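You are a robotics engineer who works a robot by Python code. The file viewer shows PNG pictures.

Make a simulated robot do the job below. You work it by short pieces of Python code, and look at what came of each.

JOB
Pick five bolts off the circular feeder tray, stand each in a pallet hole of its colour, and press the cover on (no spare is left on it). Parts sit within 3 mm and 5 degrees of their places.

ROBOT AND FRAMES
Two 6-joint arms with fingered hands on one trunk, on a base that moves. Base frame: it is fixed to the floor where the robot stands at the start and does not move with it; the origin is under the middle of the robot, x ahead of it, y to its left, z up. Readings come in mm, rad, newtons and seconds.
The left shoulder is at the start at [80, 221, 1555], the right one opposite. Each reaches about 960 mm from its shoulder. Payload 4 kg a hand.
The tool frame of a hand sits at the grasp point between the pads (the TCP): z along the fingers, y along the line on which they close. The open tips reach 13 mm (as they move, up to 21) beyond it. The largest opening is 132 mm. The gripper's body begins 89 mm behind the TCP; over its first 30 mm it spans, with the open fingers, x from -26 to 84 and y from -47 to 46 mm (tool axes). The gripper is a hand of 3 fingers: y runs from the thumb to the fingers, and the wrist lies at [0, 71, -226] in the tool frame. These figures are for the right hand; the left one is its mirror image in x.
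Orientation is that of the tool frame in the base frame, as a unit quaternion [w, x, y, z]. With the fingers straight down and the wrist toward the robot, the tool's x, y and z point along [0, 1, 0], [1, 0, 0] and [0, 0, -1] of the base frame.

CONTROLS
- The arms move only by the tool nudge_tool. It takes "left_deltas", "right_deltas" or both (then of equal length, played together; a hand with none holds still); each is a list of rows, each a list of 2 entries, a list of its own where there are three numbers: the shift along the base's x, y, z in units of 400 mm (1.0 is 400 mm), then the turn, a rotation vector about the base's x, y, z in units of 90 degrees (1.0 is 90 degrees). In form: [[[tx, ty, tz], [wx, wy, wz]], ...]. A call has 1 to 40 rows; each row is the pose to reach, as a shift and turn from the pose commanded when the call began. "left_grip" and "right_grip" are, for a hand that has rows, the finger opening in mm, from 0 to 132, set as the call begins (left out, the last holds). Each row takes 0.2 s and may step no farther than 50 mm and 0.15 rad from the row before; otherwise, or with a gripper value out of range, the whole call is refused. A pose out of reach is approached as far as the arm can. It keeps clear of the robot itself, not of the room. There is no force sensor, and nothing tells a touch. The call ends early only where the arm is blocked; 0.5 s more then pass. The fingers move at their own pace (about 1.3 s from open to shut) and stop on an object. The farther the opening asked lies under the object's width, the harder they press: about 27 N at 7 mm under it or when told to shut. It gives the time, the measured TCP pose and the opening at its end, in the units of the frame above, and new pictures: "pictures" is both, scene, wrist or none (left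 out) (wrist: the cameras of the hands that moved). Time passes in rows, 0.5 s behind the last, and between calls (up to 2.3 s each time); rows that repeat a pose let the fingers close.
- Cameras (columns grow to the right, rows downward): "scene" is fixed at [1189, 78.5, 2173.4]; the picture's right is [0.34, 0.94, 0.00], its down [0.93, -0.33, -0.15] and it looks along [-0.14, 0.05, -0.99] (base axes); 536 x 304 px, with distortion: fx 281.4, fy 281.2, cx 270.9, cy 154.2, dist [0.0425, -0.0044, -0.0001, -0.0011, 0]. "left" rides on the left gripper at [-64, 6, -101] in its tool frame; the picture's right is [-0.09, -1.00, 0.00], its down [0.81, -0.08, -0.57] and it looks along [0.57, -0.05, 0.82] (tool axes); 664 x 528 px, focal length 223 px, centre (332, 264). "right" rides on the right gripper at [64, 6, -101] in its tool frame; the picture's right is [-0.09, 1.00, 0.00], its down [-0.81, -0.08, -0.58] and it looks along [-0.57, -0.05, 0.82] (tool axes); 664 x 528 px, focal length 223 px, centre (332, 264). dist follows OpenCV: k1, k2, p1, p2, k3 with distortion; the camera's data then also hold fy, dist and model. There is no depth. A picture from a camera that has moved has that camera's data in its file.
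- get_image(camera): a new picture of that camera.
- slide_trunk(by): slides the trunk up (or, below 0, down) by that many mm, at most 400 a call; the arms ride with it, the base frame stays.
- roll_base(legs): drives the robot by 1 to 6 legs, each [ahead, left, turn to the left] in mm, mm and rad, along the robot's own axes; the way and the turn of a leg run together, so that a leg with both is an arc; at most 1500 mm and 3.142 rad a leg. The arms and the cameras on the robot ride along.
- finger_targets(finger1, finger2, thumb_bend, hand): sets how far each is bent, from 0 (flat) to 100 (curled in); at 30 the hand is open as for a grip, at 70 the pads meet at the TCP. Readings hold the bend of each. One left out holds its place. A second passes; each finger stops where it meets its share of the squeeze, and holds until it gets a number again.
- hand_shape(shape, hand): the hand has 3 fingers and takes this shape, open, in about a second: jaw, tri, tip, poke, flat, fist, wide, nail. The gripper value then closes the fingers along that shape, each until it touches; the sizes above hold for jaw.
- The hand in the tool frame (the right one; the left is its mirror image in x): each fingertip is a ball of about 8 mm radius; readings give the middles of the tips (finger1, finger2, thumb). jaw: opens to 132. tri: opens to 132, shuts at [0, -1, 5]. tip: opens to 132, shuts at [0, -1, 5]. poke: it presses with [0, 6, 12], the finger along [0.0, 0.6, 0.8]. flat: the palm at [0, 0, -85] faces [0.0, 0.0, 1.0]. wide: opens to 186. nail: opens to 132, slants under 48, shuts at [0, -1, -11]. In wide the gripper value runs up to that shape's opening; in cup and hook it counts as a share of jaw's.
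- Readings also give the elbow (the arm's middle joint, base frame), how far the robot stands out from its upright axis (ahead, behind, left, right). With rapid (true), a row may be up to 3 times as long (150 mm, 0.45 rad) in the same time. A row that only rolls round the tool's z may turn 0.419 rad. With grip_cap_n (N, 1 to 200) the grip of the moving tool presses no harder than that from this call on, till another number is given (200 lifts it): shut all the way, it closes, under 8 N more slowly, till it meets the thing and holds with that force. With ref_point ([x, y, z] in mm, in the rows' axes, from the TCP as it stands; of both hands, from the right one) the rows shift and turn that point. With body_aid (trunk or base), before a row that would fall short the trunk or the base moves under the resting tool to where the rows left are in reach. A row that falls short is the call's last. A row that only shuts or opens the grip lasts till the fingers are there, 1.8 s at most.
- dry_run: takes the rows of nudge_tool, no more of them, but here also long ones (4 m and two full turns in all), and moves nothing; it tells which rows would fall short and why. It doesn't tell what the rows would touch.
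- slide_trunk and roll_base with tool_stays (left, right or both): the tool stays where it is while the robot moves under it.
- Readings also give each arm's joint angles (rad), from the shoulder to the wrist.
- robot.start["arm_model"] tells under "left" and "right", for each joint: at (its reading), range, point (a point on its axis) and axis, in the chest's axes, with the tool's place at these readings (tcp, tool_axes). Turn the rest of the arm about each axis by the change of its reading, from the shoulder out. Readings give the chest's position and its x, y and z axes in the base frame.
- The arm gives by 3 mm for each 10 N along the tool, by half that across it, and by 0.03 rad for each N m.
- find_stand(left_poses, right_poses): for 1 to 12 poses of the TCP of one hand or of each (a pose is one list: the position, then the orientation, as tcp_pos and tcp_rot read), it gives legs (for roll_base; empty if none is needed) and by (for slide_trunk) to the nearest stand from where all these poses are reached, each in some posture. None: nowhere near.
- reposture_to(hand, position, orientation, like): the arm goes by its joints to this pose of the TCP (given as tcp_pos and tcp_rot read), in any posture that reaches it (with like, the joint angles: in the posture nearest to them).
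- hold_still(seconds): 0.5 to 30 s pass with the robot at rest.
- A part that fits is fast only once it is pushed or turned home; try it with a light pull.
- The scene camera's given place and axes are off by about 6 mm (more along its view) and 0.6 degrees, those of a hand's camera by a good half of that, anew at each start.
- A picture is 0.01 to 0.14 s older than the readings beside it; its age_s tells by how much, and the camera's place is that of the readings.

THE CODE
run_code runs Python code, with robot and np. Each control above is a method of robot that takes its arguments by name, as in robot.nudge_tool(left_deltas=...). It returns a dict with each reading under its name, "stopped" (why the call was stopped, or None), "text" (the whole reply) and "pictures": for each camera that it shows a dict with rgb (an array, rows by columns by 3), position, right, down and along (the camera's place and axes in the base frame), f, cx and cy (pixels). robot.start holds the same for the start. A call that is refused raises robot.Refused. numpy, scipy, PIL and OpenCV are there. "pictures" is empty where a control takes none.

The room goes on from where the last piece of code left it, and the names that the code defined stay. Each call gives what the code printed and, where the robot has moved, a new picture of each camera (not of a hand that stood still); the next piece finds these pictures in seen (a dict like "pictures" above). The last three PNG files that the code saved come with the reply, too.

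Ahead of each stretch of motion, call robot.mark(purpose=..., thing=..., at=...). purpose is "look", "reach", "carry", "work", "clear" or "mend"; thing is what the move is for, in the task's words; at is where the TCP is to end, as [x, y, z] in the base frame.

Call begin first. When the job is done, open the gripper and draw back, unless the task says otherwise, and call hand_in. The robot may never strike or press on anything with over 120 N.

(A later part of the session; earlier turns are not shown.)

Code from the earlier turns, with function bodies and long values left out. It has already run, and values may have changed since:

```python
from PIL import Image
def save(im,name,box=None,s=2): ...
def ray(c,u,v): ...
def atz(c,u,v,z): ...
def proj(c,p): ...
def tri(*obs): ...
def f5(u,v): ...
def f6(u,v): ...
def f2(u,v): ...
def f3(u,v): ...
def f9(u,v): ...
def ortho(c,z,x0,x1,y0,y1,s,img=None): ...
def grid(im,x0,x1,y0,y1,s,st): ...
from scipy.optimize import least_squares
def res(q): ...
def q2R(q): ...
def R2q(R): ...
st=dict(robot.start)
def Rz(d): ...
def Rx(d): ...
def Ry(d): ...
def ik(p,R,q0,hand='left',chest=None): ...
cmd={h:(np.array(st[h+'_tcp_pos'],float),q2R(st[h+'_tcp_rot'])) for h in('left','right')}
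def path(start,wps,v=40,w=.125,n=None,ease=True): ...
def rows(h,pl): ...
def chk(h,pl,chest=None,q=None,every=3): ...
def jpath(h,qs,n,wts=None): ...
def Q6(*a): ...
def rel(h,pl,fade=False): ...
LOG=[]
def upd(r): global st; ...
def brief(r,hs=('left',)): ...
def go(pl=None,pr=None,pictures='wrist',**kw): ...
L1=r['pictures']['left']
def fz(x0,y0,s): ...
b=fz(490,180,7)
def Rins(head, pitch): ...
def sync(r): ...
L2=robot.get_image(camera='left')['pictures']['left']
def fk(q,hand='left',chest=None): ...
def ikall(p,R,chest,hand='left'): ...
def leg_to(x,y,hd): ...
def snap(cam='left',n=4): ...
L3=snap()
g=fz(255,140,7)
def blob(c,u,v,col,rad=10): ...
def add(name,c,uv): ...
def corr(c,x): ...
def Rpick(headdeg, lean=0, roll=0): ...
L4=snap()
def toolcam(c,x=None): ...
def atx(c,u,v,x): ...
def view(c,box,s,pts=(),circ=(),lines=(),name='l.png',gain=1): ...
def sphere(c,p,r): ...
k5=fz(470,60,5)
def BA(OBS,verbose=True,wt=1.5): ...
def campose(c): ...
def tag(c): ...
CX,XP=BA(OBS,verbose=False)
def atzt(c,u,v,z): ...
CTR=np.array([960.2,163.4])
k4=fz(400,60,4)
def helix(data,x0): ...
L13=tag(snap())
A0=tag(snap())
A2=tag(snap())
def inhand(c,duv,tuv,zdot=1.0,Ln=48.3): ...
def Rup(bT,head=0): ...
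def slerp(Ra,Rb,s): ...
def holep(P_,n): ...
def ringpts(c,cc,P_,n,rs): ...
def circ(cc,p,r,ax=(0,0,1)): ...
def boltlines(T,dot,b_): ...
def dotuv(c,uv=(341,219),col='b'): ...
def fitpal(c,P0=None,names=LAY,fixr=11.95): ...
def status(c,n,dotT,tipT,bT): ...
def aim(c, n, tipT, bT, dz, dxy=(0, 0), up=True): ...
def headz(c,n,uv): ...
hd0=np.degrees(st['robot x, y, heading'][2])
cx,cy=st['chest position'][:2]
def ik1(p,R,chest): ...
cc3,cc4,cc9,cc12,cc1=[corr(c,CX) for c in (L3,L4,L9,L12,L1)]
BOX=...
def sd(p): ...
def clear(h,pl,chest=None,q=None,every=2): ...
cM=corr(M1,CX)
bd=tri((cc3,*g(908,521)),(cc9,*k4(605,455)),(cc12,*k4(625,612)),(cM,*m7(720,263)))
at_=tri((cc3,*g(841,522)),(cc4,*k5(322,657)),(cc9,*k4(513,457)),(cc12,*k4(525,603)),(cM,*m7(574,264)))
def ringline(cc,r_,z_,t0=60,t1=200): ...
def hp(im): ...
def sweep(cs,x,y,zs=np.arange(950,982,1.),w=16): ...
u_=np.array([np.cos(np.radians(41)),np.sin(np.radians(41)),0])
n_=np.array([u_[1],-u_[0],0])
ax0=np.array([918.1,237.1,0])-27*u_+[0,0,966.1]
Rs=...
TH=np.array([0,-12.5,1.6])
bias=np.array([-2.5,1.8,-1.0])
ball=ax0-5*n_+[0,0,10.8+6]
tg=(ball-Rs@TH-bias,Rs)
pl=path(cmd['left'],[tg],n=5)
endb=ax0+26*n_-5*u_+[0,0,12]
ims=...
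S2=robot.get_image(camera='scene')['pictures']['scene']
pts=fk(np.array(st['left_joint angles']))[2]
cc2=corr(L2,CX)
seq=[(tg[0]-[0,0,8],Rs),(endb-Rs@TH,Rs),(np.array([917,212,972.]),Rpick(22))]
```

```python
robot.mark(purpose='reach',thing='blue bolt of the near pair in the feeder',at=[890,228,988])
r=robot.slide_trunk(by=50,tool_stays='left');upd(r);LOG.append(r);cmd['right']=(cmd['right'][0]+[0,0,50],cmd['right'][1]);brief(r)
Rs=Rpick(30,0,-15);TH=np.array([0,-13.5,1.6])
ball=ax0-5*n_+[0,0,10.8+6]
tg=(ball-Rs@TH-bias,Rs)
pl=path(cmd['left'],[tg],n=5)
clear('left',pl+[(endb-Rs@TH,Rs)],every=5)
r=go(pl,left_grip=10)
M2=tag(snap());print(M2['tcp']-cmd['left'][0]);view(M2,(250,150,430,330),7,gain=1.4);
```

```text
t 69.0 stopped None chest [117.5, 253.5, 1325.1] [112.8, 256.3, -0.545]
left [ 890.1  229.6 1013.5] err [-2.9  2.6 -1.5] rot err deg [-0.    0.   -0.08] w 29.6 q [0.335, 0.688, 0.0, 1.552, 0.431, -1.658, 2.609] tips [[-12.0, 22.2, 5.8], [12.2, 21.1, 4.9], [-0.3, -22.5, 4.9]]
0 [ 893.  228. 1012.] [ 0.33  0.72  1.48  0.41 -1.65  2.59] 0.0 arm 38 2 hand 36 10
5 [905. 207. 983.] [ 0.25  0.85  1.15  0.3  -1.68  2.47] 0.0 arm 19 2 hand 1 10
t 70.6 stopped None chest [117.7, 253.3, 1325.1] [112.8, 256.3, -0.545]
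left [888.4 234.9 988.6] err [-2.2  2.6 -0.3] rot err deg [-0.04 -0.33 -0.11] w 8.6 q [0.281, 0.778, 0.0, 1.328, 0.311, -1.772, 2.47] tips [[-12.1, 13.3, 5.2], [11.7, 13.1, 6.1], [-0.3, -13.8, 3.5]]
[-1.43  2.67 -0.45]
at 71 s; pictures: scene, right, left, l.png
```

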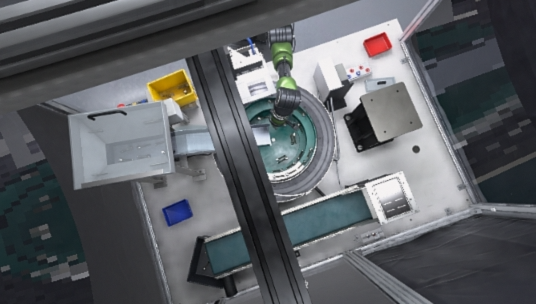

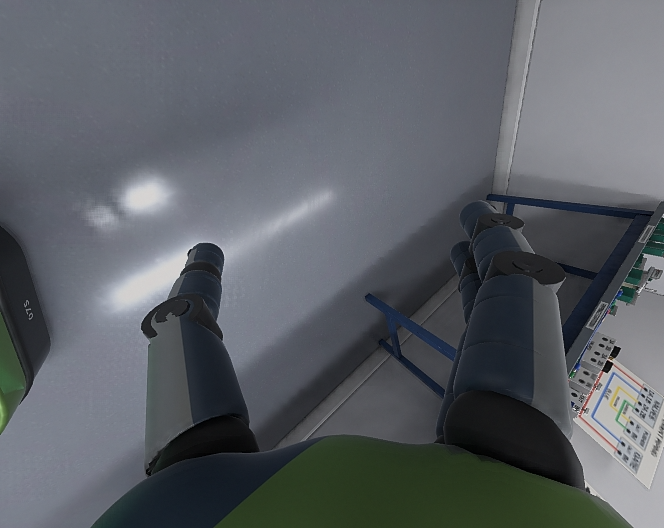

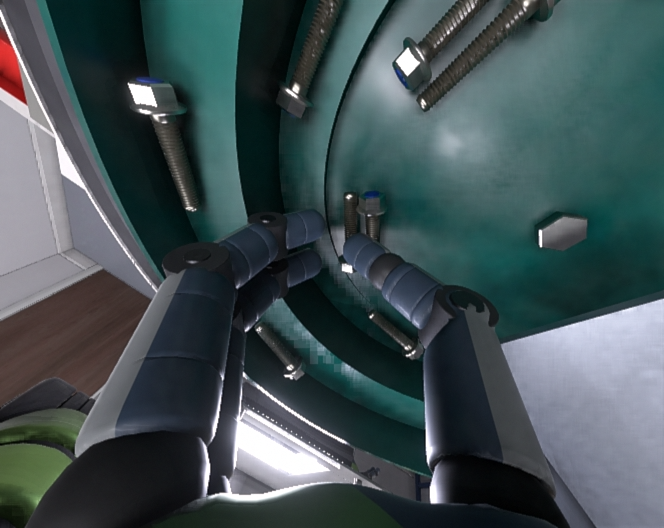

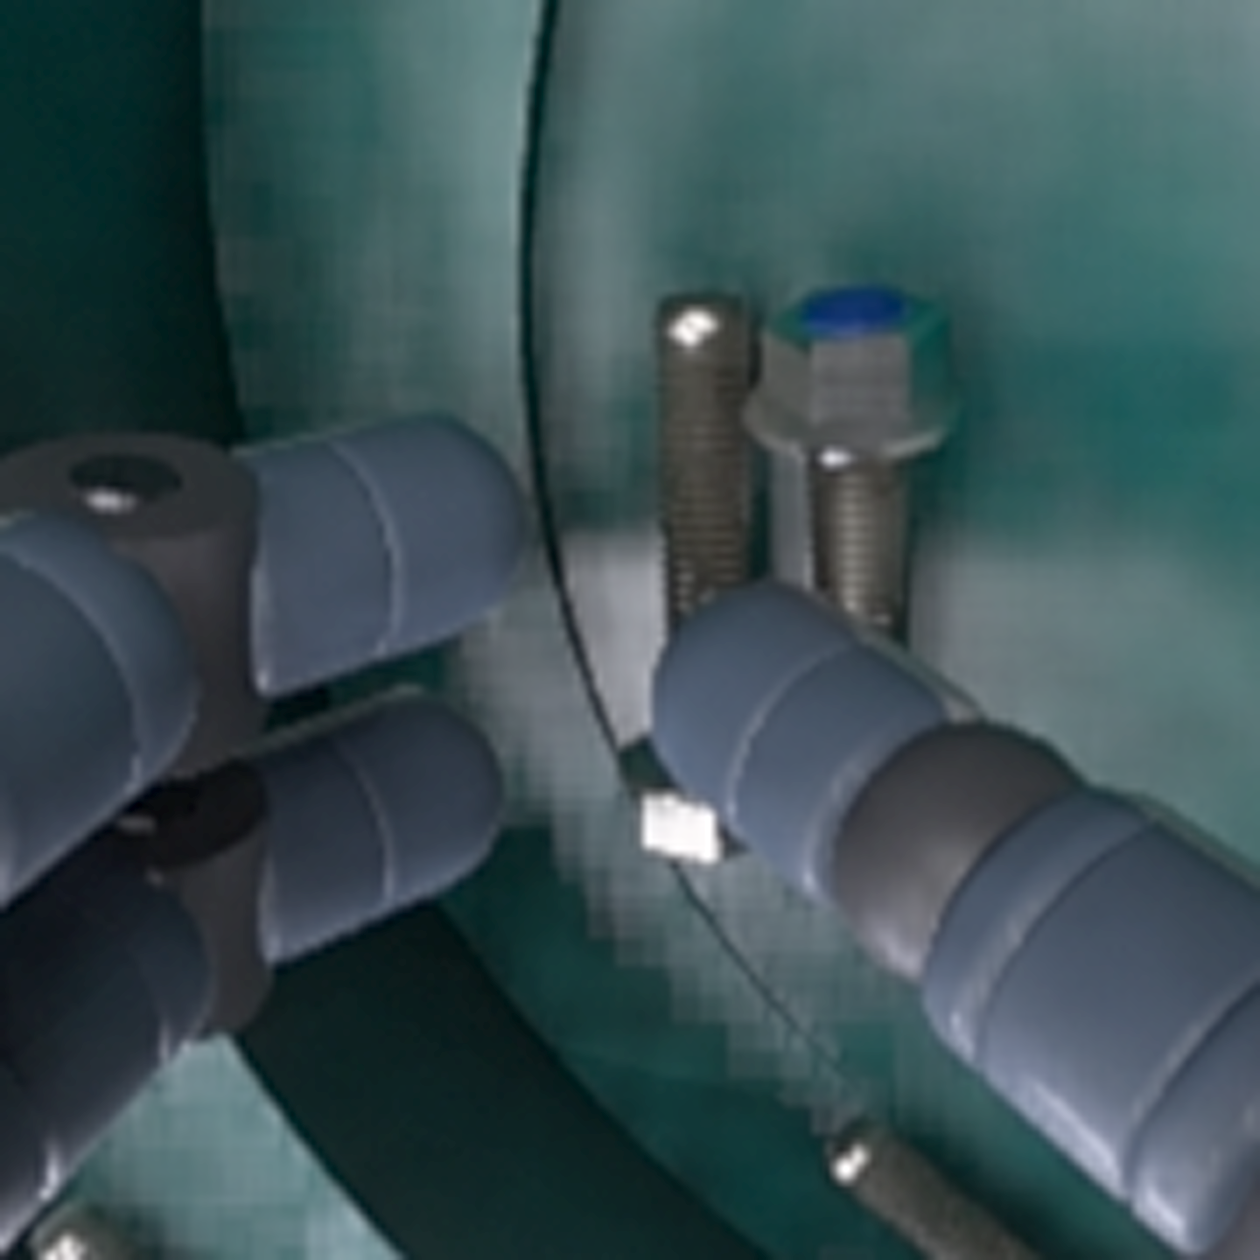

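```python
def relocate(c,obs,w0=1.2):
    cc=corr(c,CX)
    def cam(x): e=dict(cc);e['position']=cc['position']+x;return e
    s=least_squares(lambda x:np.r_[np.concatenate([(proj(cam(x),p)[0]-uv)/.4 for p,uv in obs]),x/w0],np.zeros(3))
    print('shift',s.x,'res',s.fun[:-3].round(1)*.4);c['cc']=cam(s.x);c['pw']=c['tcp']+s.x;c['Rw']=c['R'];return s.x
m8=fz(250,150,7)
NUT=tri((cM,*fz(455,185,12)(295,320)),(cc3,*g(1308,597)),(cc4,*k5(888,862)));print(NUT)
P2d=tri((cM,*fz(260,0,5)(618,425)),(cc1,*b(574,436)),(cc4,*k5(790,303)),(cc9,*k4(862,135)),(cc12,*k4(922,315)));print(P2d)
relocate(M2,[(bd[0],m8(856,311)),(at_[0],m8(697,325)),(NUT[0],(564.5,232.5))])
bc=M2['pw']+M2['Rw']@TH;e=bc-ax0;print('ball rel: axial',e@u_,'lat',e@n_,'z',e[2])
off=cmd['left'][0]-bc
def swipe_pts(ax0,u_,n_,tab,rad=65):
    ap=ax0-rad*u_;return [ap+rad*(np.cos(s/rad)*u_+np.sin(s/rad)*n_)+[0,0,dz] for s,dz in tab]
tab=[(-5.5,12.5),(-5.5,9.3),(-2,9.4),(2,9.9),(6,10.5),(10,11.),(14,11.3),(18,11.5),(22,11.6),(25,12.),(26,16),(26,22)]
pl=[(p+off,Rs) for p in swipe_pts(ax0,u_,n_,tab)]
robot.mark(purpose='work',thing='blue bolt, rolled clear of its neighbour',at=(pl[-1][0]+bias).round().tolist())
r=go(pl)
M3=tag(snap());view(M3,(230,130,430,330),6,gain=1.4);
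```

```text
(array([960.4, 163.5, 975.6]), [0.2, 0.3, 0.5])
(array([960. , 258.8, 968.6]), [0.4, 0.6, 0.5, 0.6, 0.8])
shift [-1.04  0.34 -0.34] res [ 0.04 -0.28  0.08 -0.36 -0.12  0.52]
ball rel: axial 0.7917006189997225 lat -5.8951412798689855 z 17.04665080222526
t 73.6 stopped None chest [117.7, 253.2, 1325.1] [112.8, 256.3, -0.545]
left [904.6 206.9 994.1] err [-2.   2.   0.2] rot err deg [-0.16 -0.34 -0.22] w 9.7 q [0.246, 0.846, 0.0, 1.215, 0.297, -1.717, 2.485] tips [[-12.1, 13.3, 5.2], [11.7, 13.1, 6.1], [-0.4, -14.7, 4.3]]
at 74 s; pictures: scene, left, l.png
```

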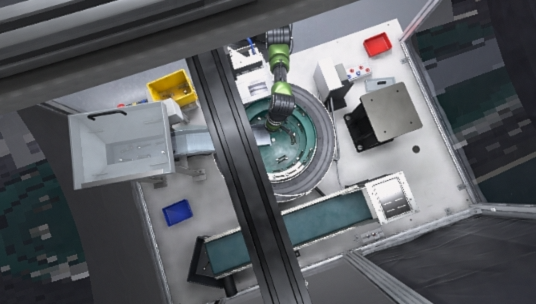

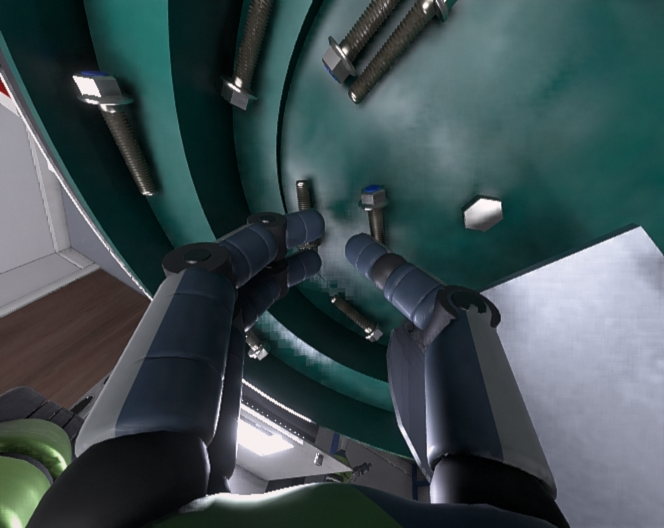

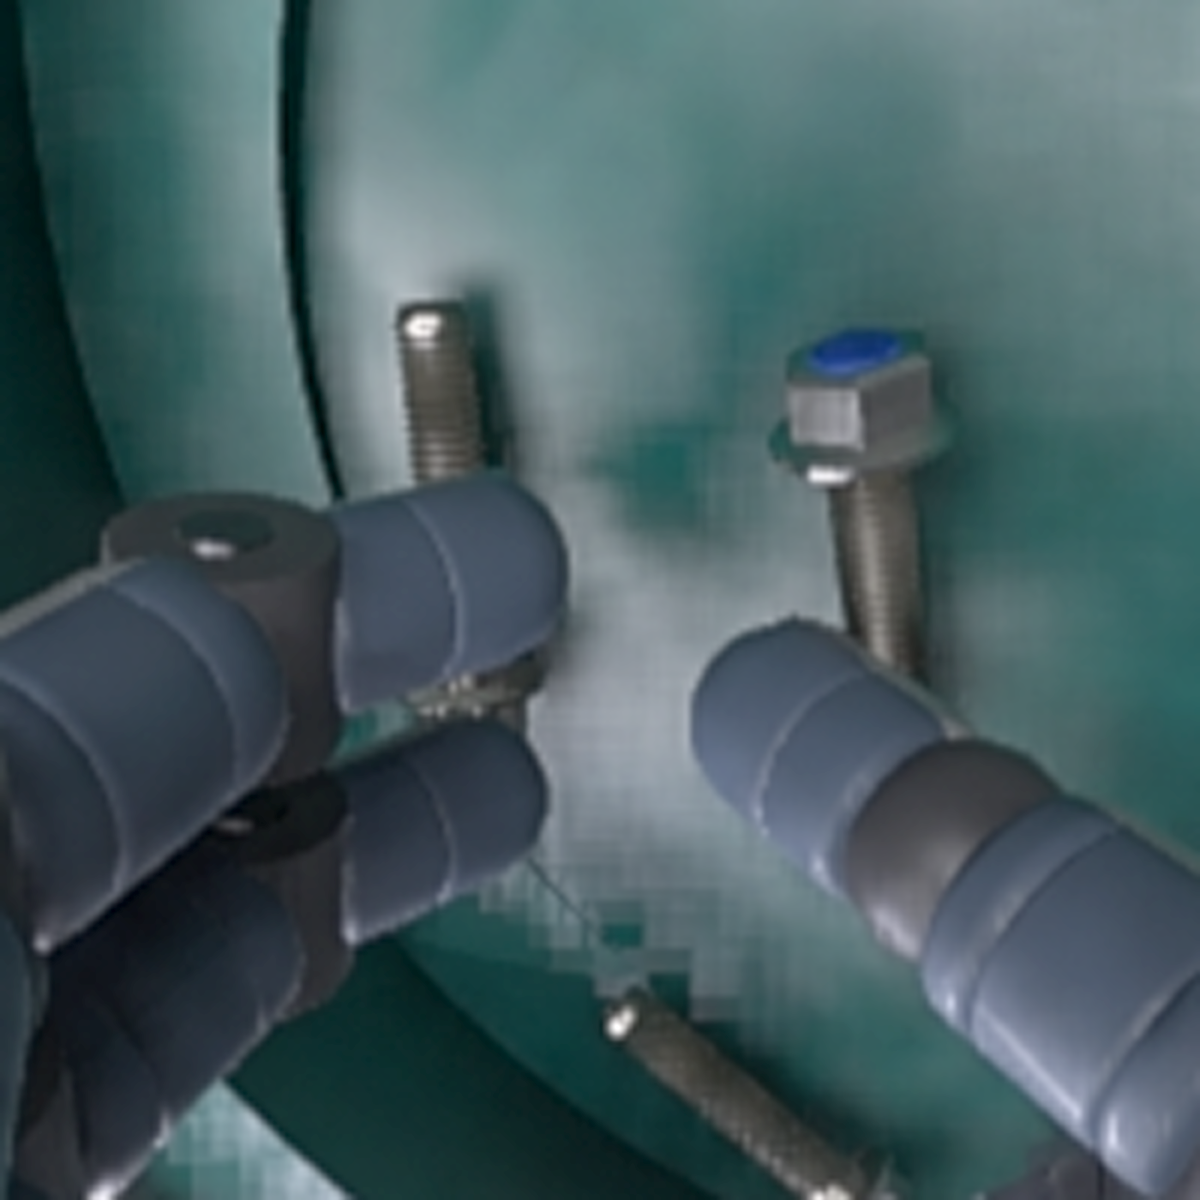

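```python
m6=fz(230,130,6)
relocate(M3,[(at_[0],m6(430,325)),(NUT[0],(484.5,213))])
c=M3['cc']
for zz in (969,971,973):
    d0=atz(c,*m6(855,351),zz);fl=[atz(c,*m6(*p),zz-.8) for p in((769,445),(949,432))];s1=atz(c,*m6(872,490),zz-1.5);s2=atz(c,*m6(886,645),zz-3)
    print(zz,d0,'flange w',round(np.linalg.norm(fl[0]-fl[1]),1),s1,s2,np.degrees(np.arctan2(*(d0-s2)[1::-1])),np.linalg.norm(d0[:2]-CTR))
print('chute edge',atz(c,640,226,1010.7),atz(c,482,292,1008),atz(c,398,327,1006))
view(M3,(370,180,664,480),4,gain=1.4);
```

```text
shift [-0.57  0.28  0.89] res [ 0.08 -0.88 -0.08  0.76]
969 [933.82 211.71 969.  ] flange w 16.6 [924.75 201.78 967.5 ] [912.94 189.52 966.  ] 46.746655135341605 55.04466153266309
971 [934.34 211.88 971.  ] flange w 16.3 [925.41 202.11 969.5 ] [913.77 190.03 968.  ] 46.73478365910967 54.947766341872224
973 [934.86 212.05 973.  ] flange w 16.1 [926.07 202.44 971.5 ] [914.61 190.55 970.  ] 46.72253425864388 54.856186732185016
chute edge [ 986.3   147.93 1010.7 ] [ 941.17  152.05 1008.  ] [ 898.    156.56 1006.  ]
at 74 s; pictures: l.png
```

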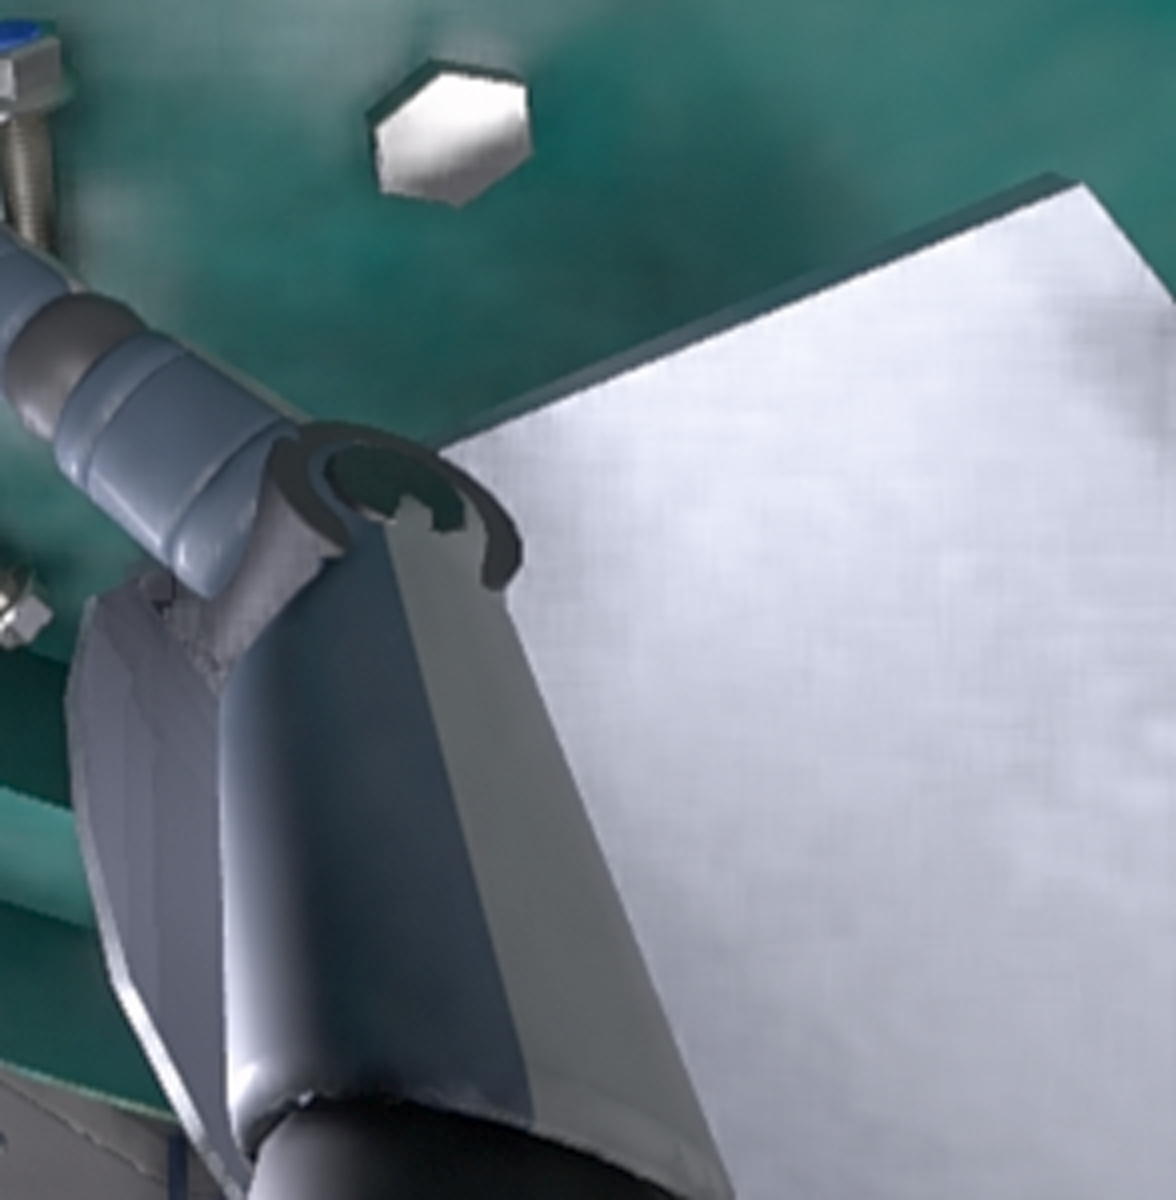

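```python
def dirv(deg): return np.array([np.cos(np.radians(deg)),np.sin(np.radians(deg)),0])
dot=np.array([934.1,211.8,970.]);hd=46.7
bias=np.array([-2.2,2.3,-0.2])
Rg=Rpick(hd,0,4)
gp=dot-17.5*dirv(hd)+[0,0,1.0]
tg=(gp-22*Rg[:,2]-bias,Rg)
pl=path(cmd['left'],[tg],n=5);clear('left',pl+[(gp-bias,Rg)],every=5)
robot.mark(purpose='reach',thing='blue bolt in the feeder bowl',at=gp.round().tolist())
r=go(pl,left_grip=27)
M4=tag(snap());print(M4['tcp']-cmd['left'][0]);view(M4,(250,150,430,330),7,gain=1.4);
```

```text
0 [909. 204. 994.] [ 0.25  0.85  1.18  0.31 -1.66  2.51] 0.0 arm 21 2 hand 13 10
5 [924. 197. 971.] [ 0.29  0.69  1.38  0.35 -1.38  2.7 ] 0.0 arm 23 2 hand 0 10
t 75.1 stopped None chest [117.6, 253.3, 1325.1] [112.8, 256.3, -0.545]
left [919.8 200.4 993.2] err [-3.4  2.6  0.1] rot err deg [-0.04 -0.17 -0.13] w 25.7 q [0.297, 0.689, 0.0, 1.457, 0.351, -1.45, 2.714] tips [[-11.9, 20.9, 5.2], [11.9, 21.6, 6.1], [-0.4, -22.4, 4.1]]
[-2.48  3.31 -0.35]
at 75 s; pictures: scene, left, l.png
```

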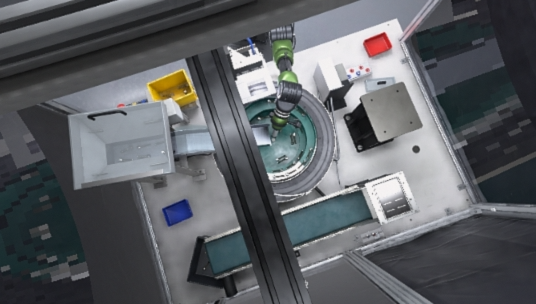

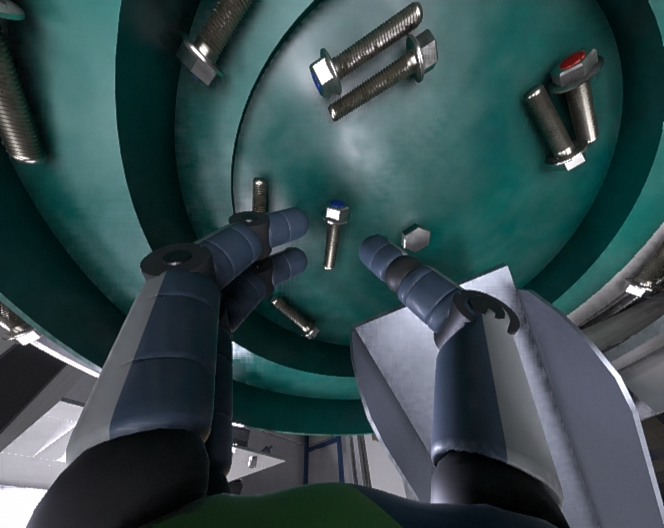

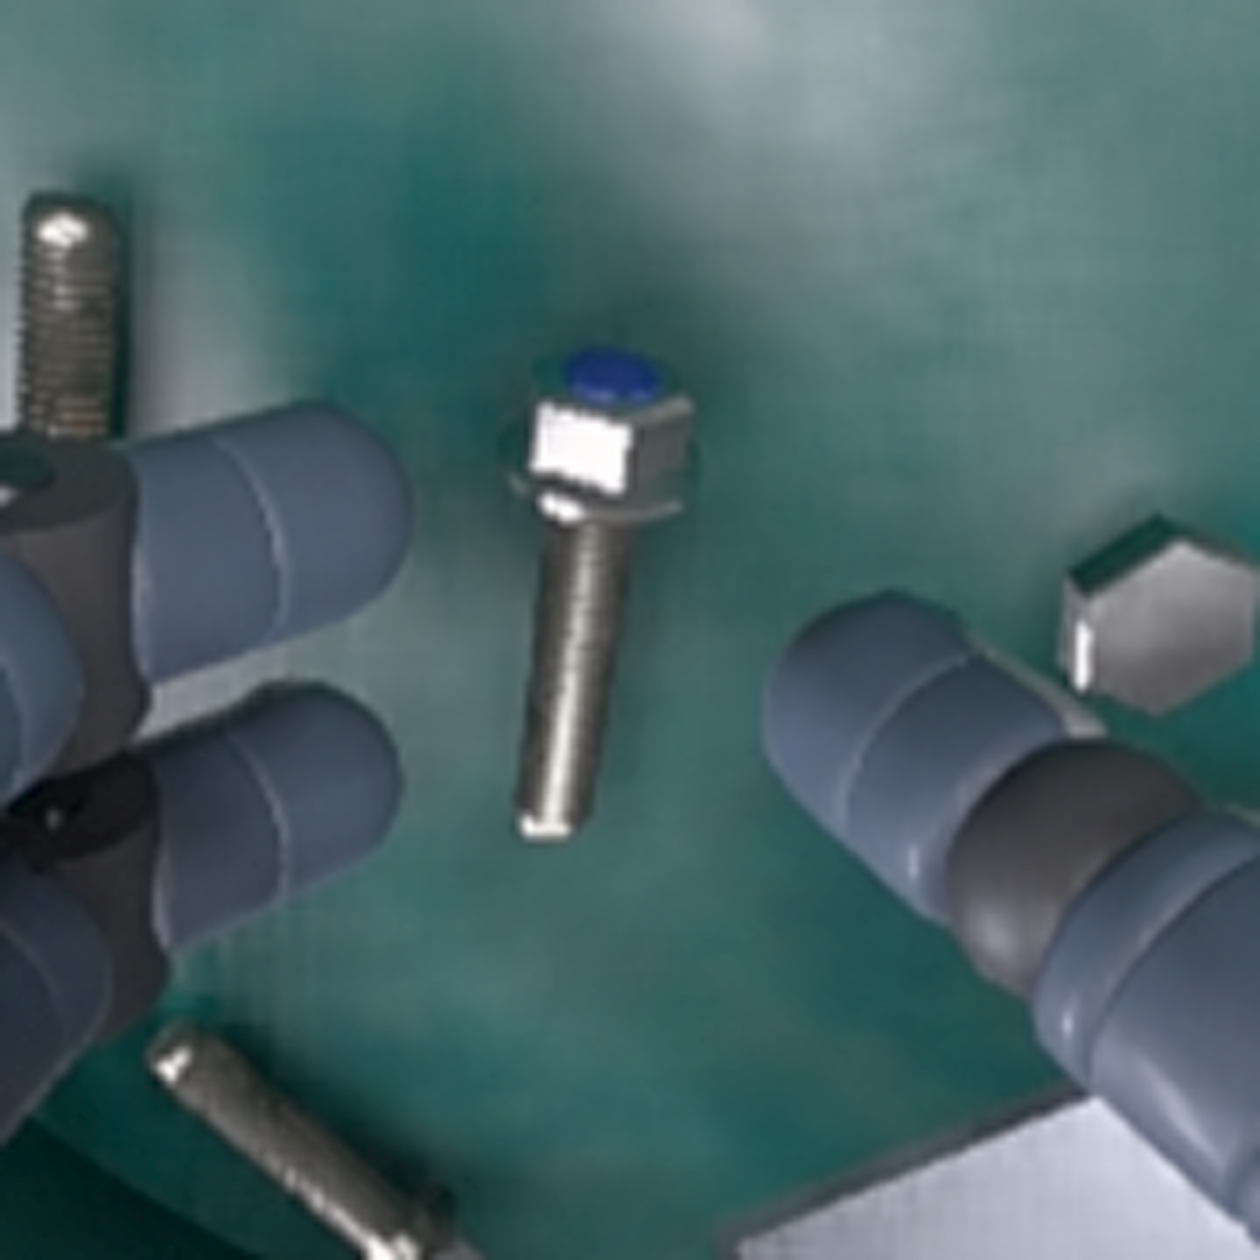

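```python
relocate(M4,[(at_[0],m8(67,228)),(NUT[0],m8(1168,627)),(P2d[0],(317.8,80.5))])
c=M4['cc']
t_=tri((c,*m8(612,376)),(M3['cc'],*m6(855,351)));print(t_)
for zz in (969,971,973):
    d0=atz(c,*m8(612,376),zz);tp=atz(c,*m8(551,820),zz-4.8);print(zz,d0,tp,np.linalg.norm(d0-tp),np.degrees(np.arctan2(*(d0-tp)[1::-1])))
view(M4,(290,0,620,190),4,gain=1.4);
```

```text
shift [-0.11 -0.97 -0.02] res [ 0.36 -0.4   1.52 -0.52 -1.32  0.72]
(array([935. , 212.1, 973.4]), [0.1, 0.1])
969 [934.4  210.58 969.  ] [900.81 175.87 964.2 ] 48.54107217302694 45.93782153575569
971 [934.71 211.29 971.  ] [901.63 177.1  966.2 ] 47.81395473249946 45.94998318063093
973 [935.02 212.   973.  ] [902.46 178.32 968.2 ] 47.08695207051397 45.96252428056569
at 75 s; pictures: l.png
```

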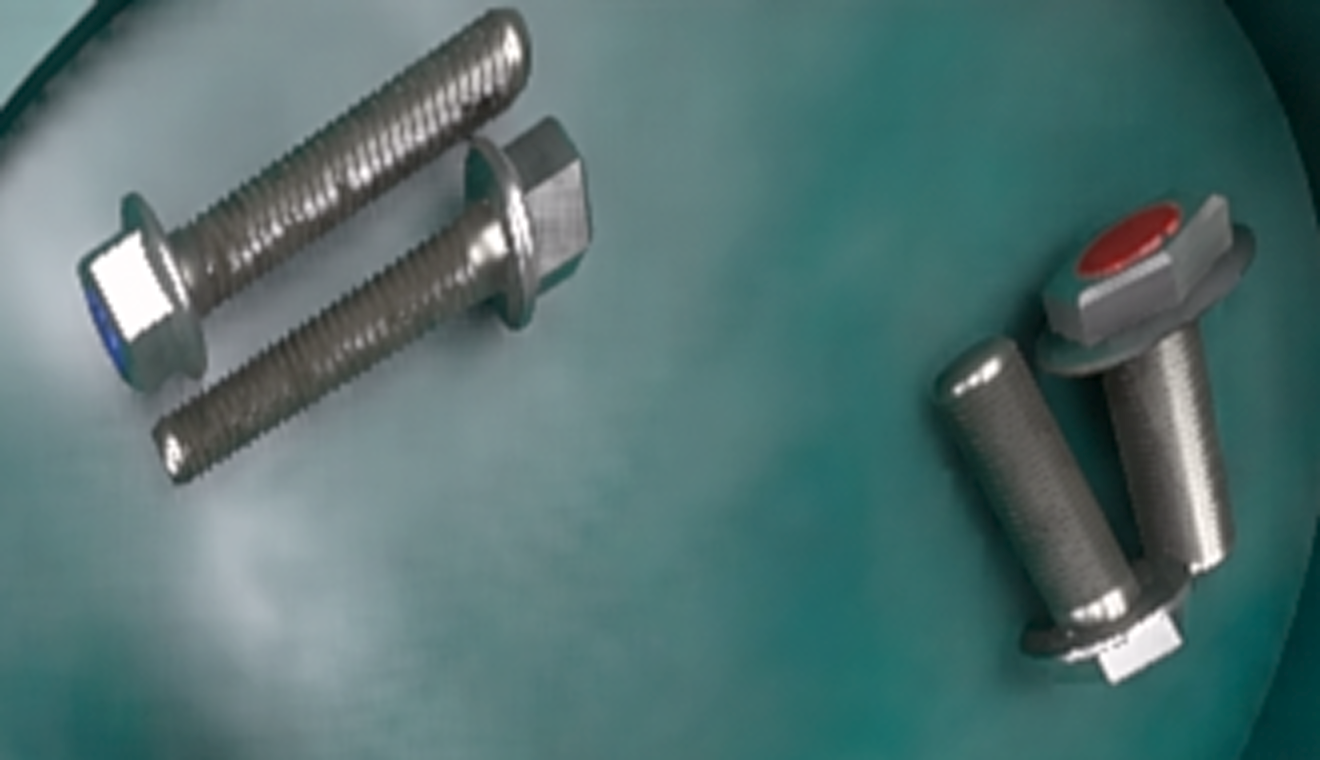

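```python
dot=atz(c,*m8(612,376),972.);hd=46.;Rg2=Rpick(hd,0,5)
gp=dot-17.5*dirv(hd)+[0,0,1.0]
off=cmd['left'][0]-M4['pw'];print(off)
tg=gp+off+[0,0,-2.5]
pl=[(tg-dz*Rg2[:,2],Rg2) for dz in (16,8,3,.5,0)]
r=go(pl)
M5=tag(snap());relocate(M5,[(NUT[0],proj(corr(M5,CX),NUT[0])[0])]);print(M5['tcp']-cmd['left'][0],M5['tcp'],gp)
Image.fromarray(np.hstack([view(c_,(280,190,400,310),7,gain=1.4,name=None) for c_ in (M5,L13)])).save('l.png')
```

```text
[ 2.59 -2.34  0.37]
t 76.5 stopped None chest [115.4, 254.1, 1324.3] [112.8, 256.3, -0.545]
left [922.8 199.8 975. ] err [-2.5  3.1  4.1] rot err deg [-0.34 -0.63  0.1 ] w 25.9 q [0.302, 0.661, 0.0, 1.443, 0.372, -1.391, 2.688] tips [[-11.9, 20.9, 5.2], [11.9, 21.6, 6.1], [0.6, -22.5, 3.5]]
shift [0. 0. 0.] res [0. 0.]
[-3.75  2.76  5.33] [921.54 199.48 976.2 ] [922.71 199.05 973.  ]
at 77 s; pictures: scene, left, l.png
```

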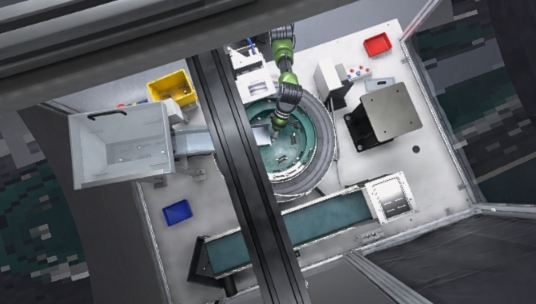

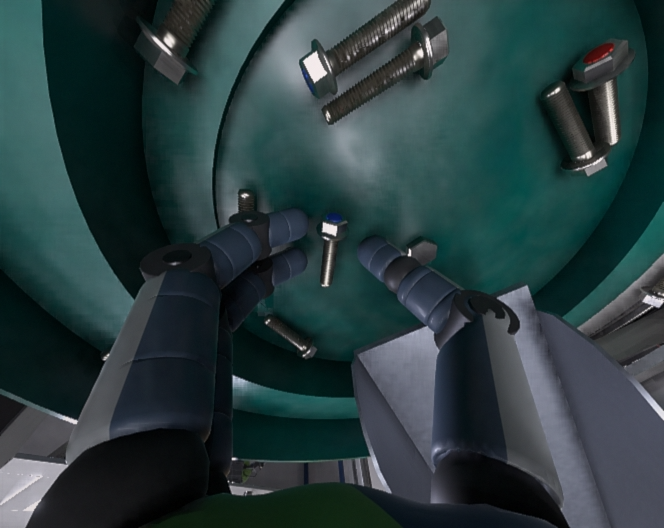

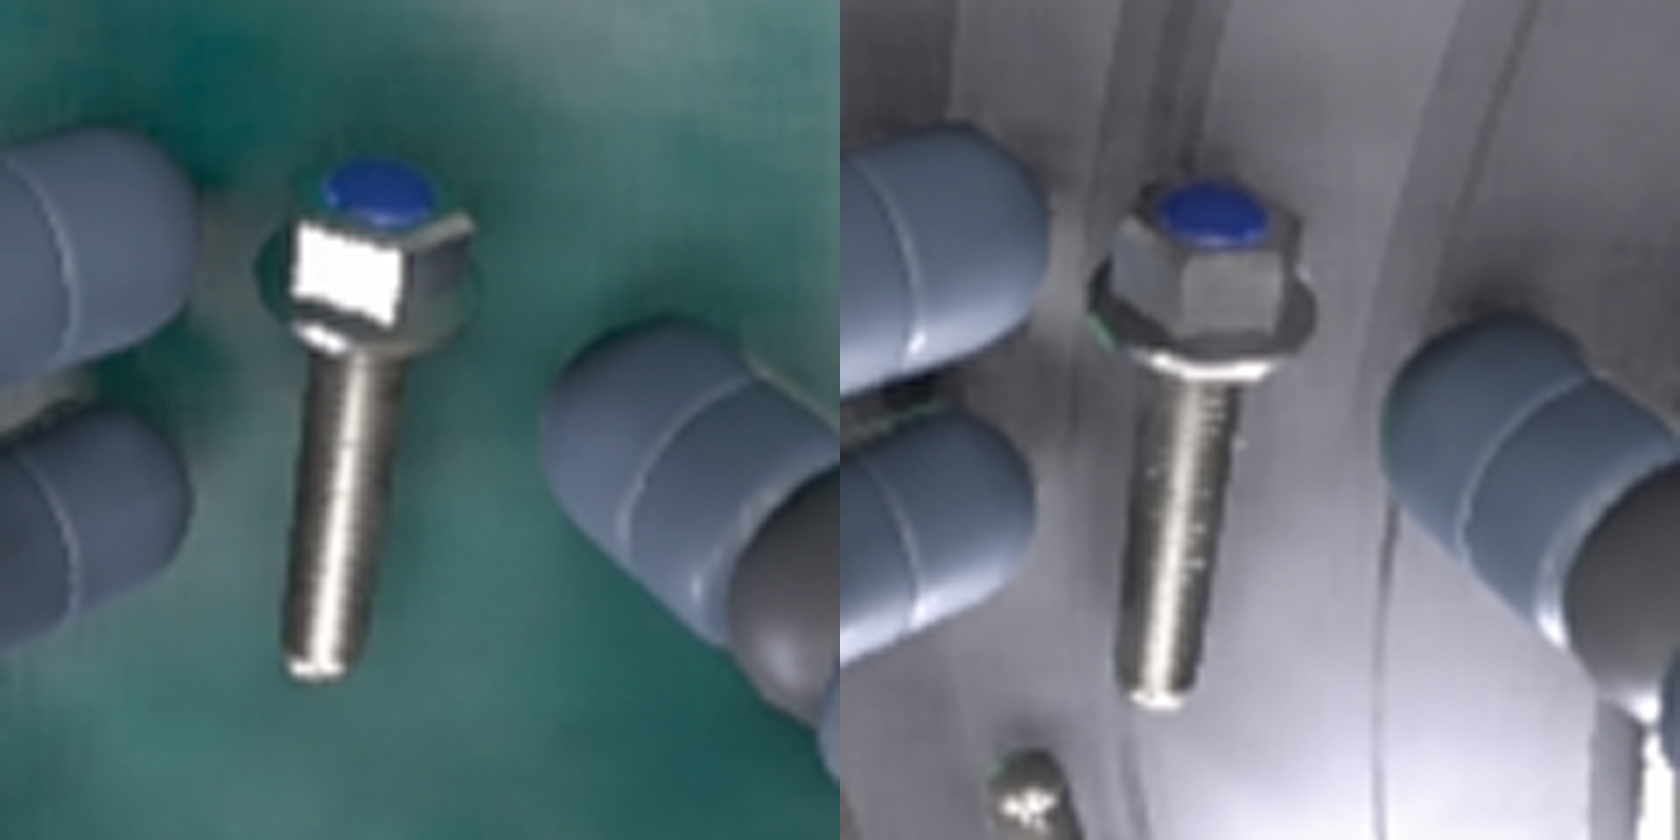

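```python
p0,Rc=cmd['left'];p1=p0+[0,0,3.2]+0.7*dirv(hd)
r=go([(p1,Rc)]*3,left_grip=0,grip_cap_n=2.5)
M6=tag(snap());print(M6['tcp']-cmd['left'][0])
Image.fromarray(np.hstack([view(c_,(280,190,400,310),7,gain=1.4,name=None) for c_ in (M6,A0)])).save('l.png')
```

```text
t 77.7 stopped None chest [115.5, 254.7, 1324.9] [112.8, 256.3, -0.545]
left [922.2 200.4 976.1] err [-3.6  3.2  2. ] rot err deg [-0.17 -0.43  0.21] w 5.3 q [0.302, 0.665, 0.0, 1.442, 0.368, -1.396, 2.69] tips [[-11.5, 11.7, 4.6], [11.8, 6.2, 6.5], [0.5, -13.2, 3.8]]
[-2.54  2.87  1.99]
at 78 s; pictures: scene, left, l.png
```

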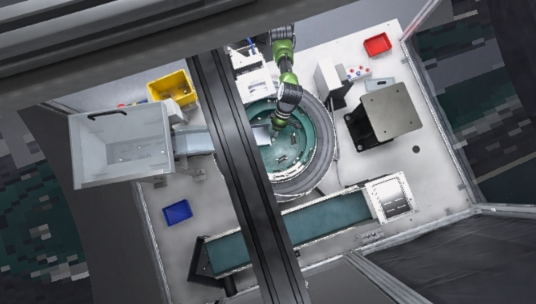

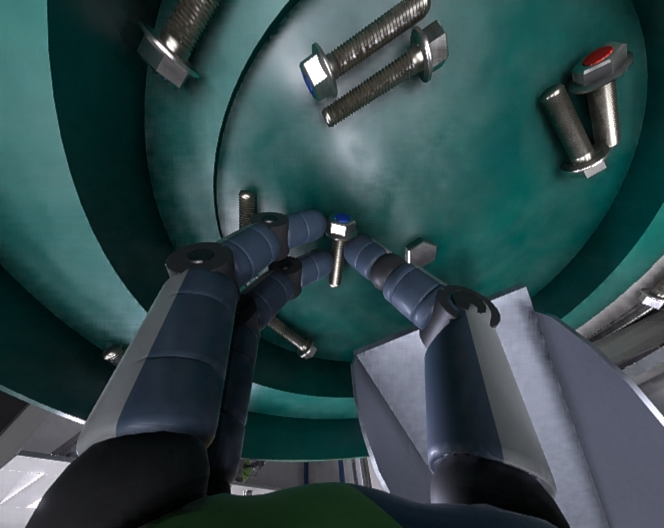

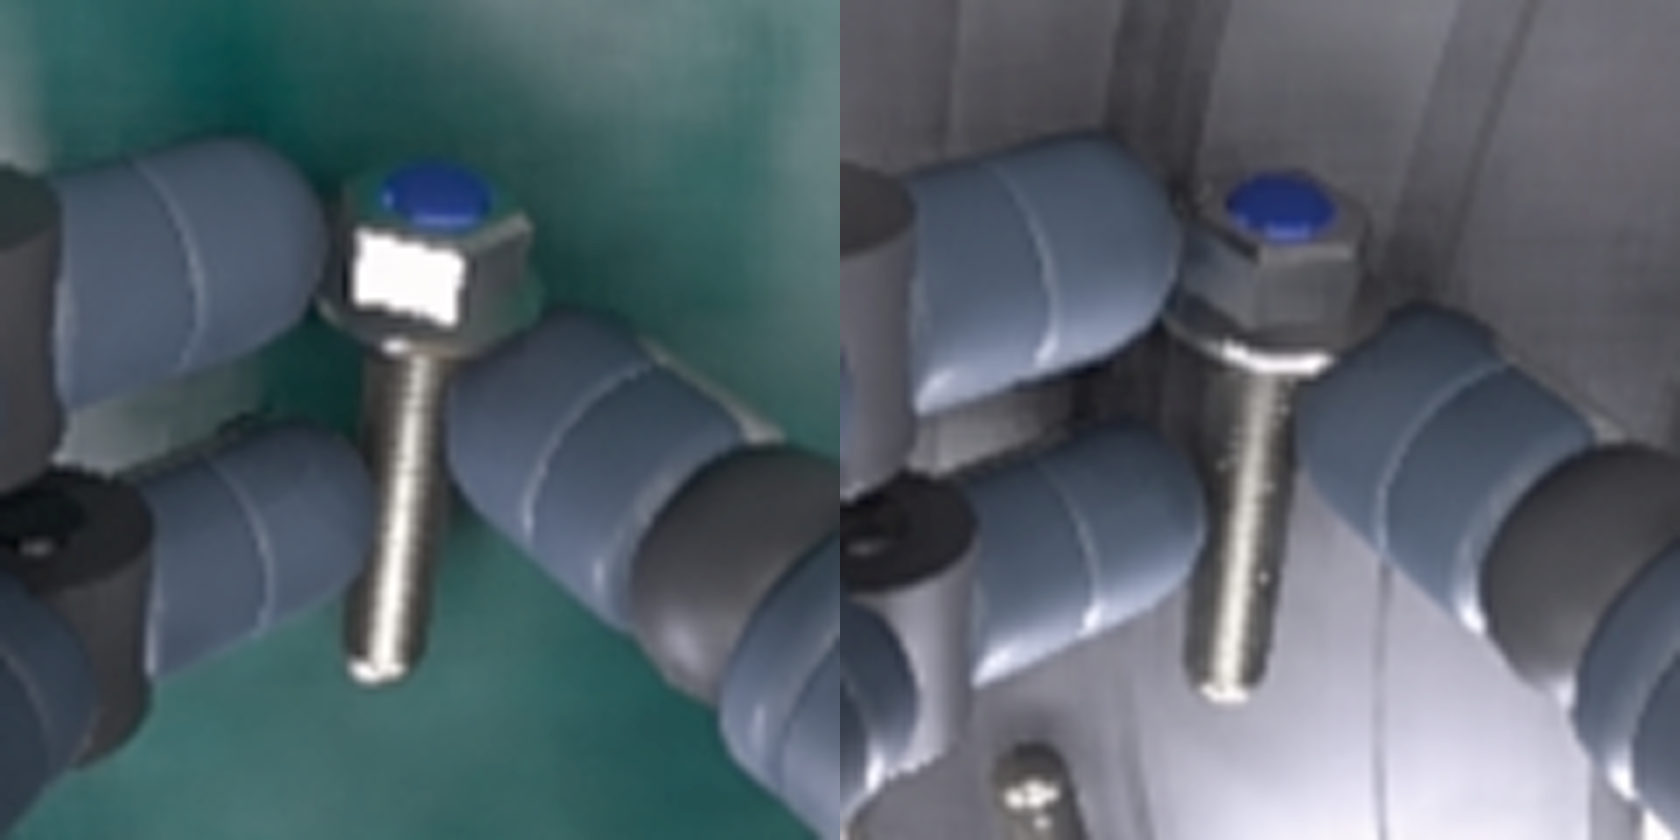

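```python
p0,Rc=cmd['left']
robot.mark(purpose='carry',thing='second blue bolt',at=(p0+[0,0,40]).round().tolist())
r=go([(p0+[-dz*.1,dz*.25,dz],Rc) for dz in (4,11,20,30,36)],grip_cap_n=2)
M7=tag(snap(n=2))
Image.fromarray(np.hstack([view(c_,(310,200,370,310),8,gain=1.4,name=None) for c_ in (M6,M7,A2)])).save('l.png')
```

```text
t 79.1 stopped None chest [117.4, 253.7, 1323.7] [112.8, 256.3, -0.545]
left [ 919.4  209.2 1008.9] err [-2.8  3.  -1.2] rot err deg [-0.05 -0.14  0.1 ] w 5.9 q [0.314, 0.695, 0.0, 1.499, 0.372, -1.484, 2.712] tips [[-11.8, 11.3, 4.2], [12.3, 6.8, 5.4], [0.2, -13.0, 4.3]]
at 79 s; pictures: scene, left, l.png
```

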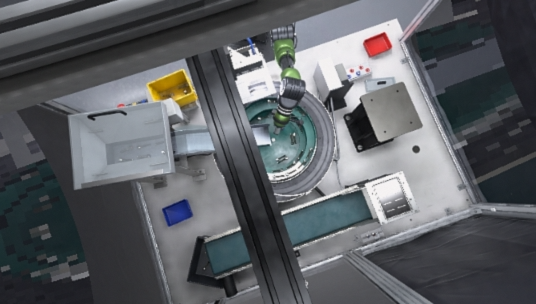

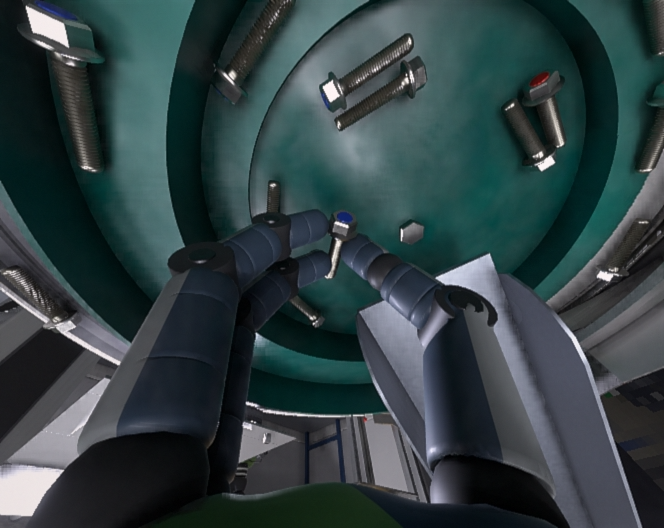

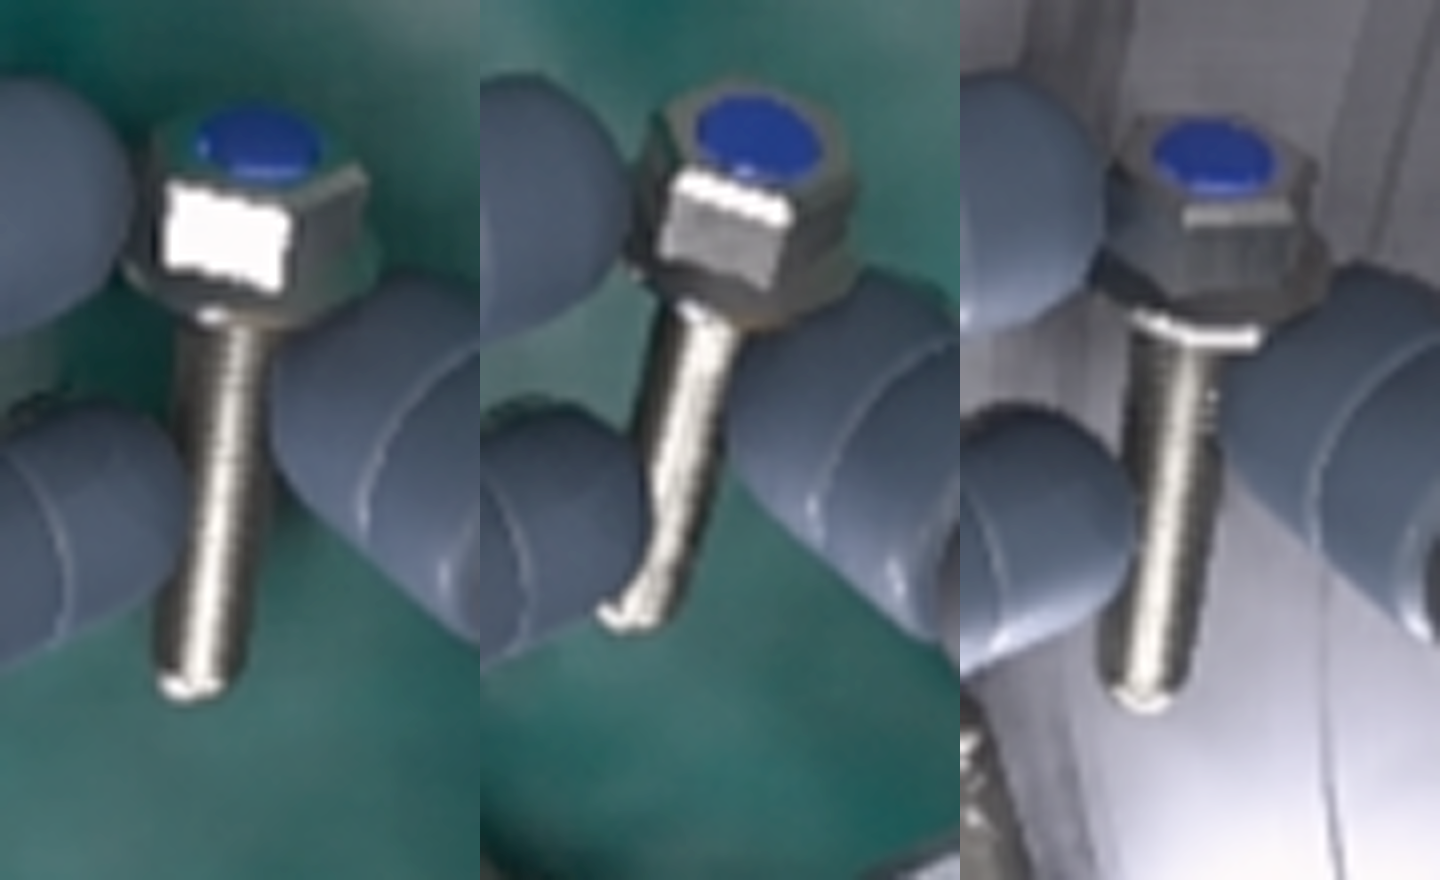

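```python
p1,Rc=cmd['left']
tgt=p0+[1,4,10.5]
robot.mark(purpose='mend',thing='second blue bolt, slipped in the pinch',at=(tgt+bias).round().tolist())
r=go([(p1+(tgt-p1)*s,Rc) for s in (.3,.65,.9,1)],pictures=None)
r=go([(tgt,Rc)]*2,left_grip=27)
M8=tag(snap());view(M8,(250,150,430,330),7,gain=1.4);
```

```text
t 80.3 stopped None chest [117.5, 253.7, 1323.7] [112.8, 256.3, -0.545]
left [923.2 203.8 984.2] err [-3.6  2.6 -0.4] rot err deg [-0.05 -0.14  0.1 ] w 5.9 q [0.305, 0.675, 0.0, 1.452, 0.368, -1.422, 2.693] tips [[-11.8, 11.3, 4.2], [12.3, 6.8, 5.4], [0.2, -13.0, 4.3]]
t 81.7 stopped None chest [117.5, 253.7, 1323.7] [112.8, 256.3, -0.545]
left [923.2 203.8 984.4] err [-3.6  2.6 -0.2] rot err deg [-0.05 -0.14  0.1 ] w 27.0 q [0.305, 0.675, 0.0, 1.452, 0.368, -1.421, 2.693] tips [[-12.3, 20.8, 6.7], [11.6, 21.5, 5.1], [-0.7, -22.0, 4.3]]
at 82 s; pictures: scene, left, l.png
```

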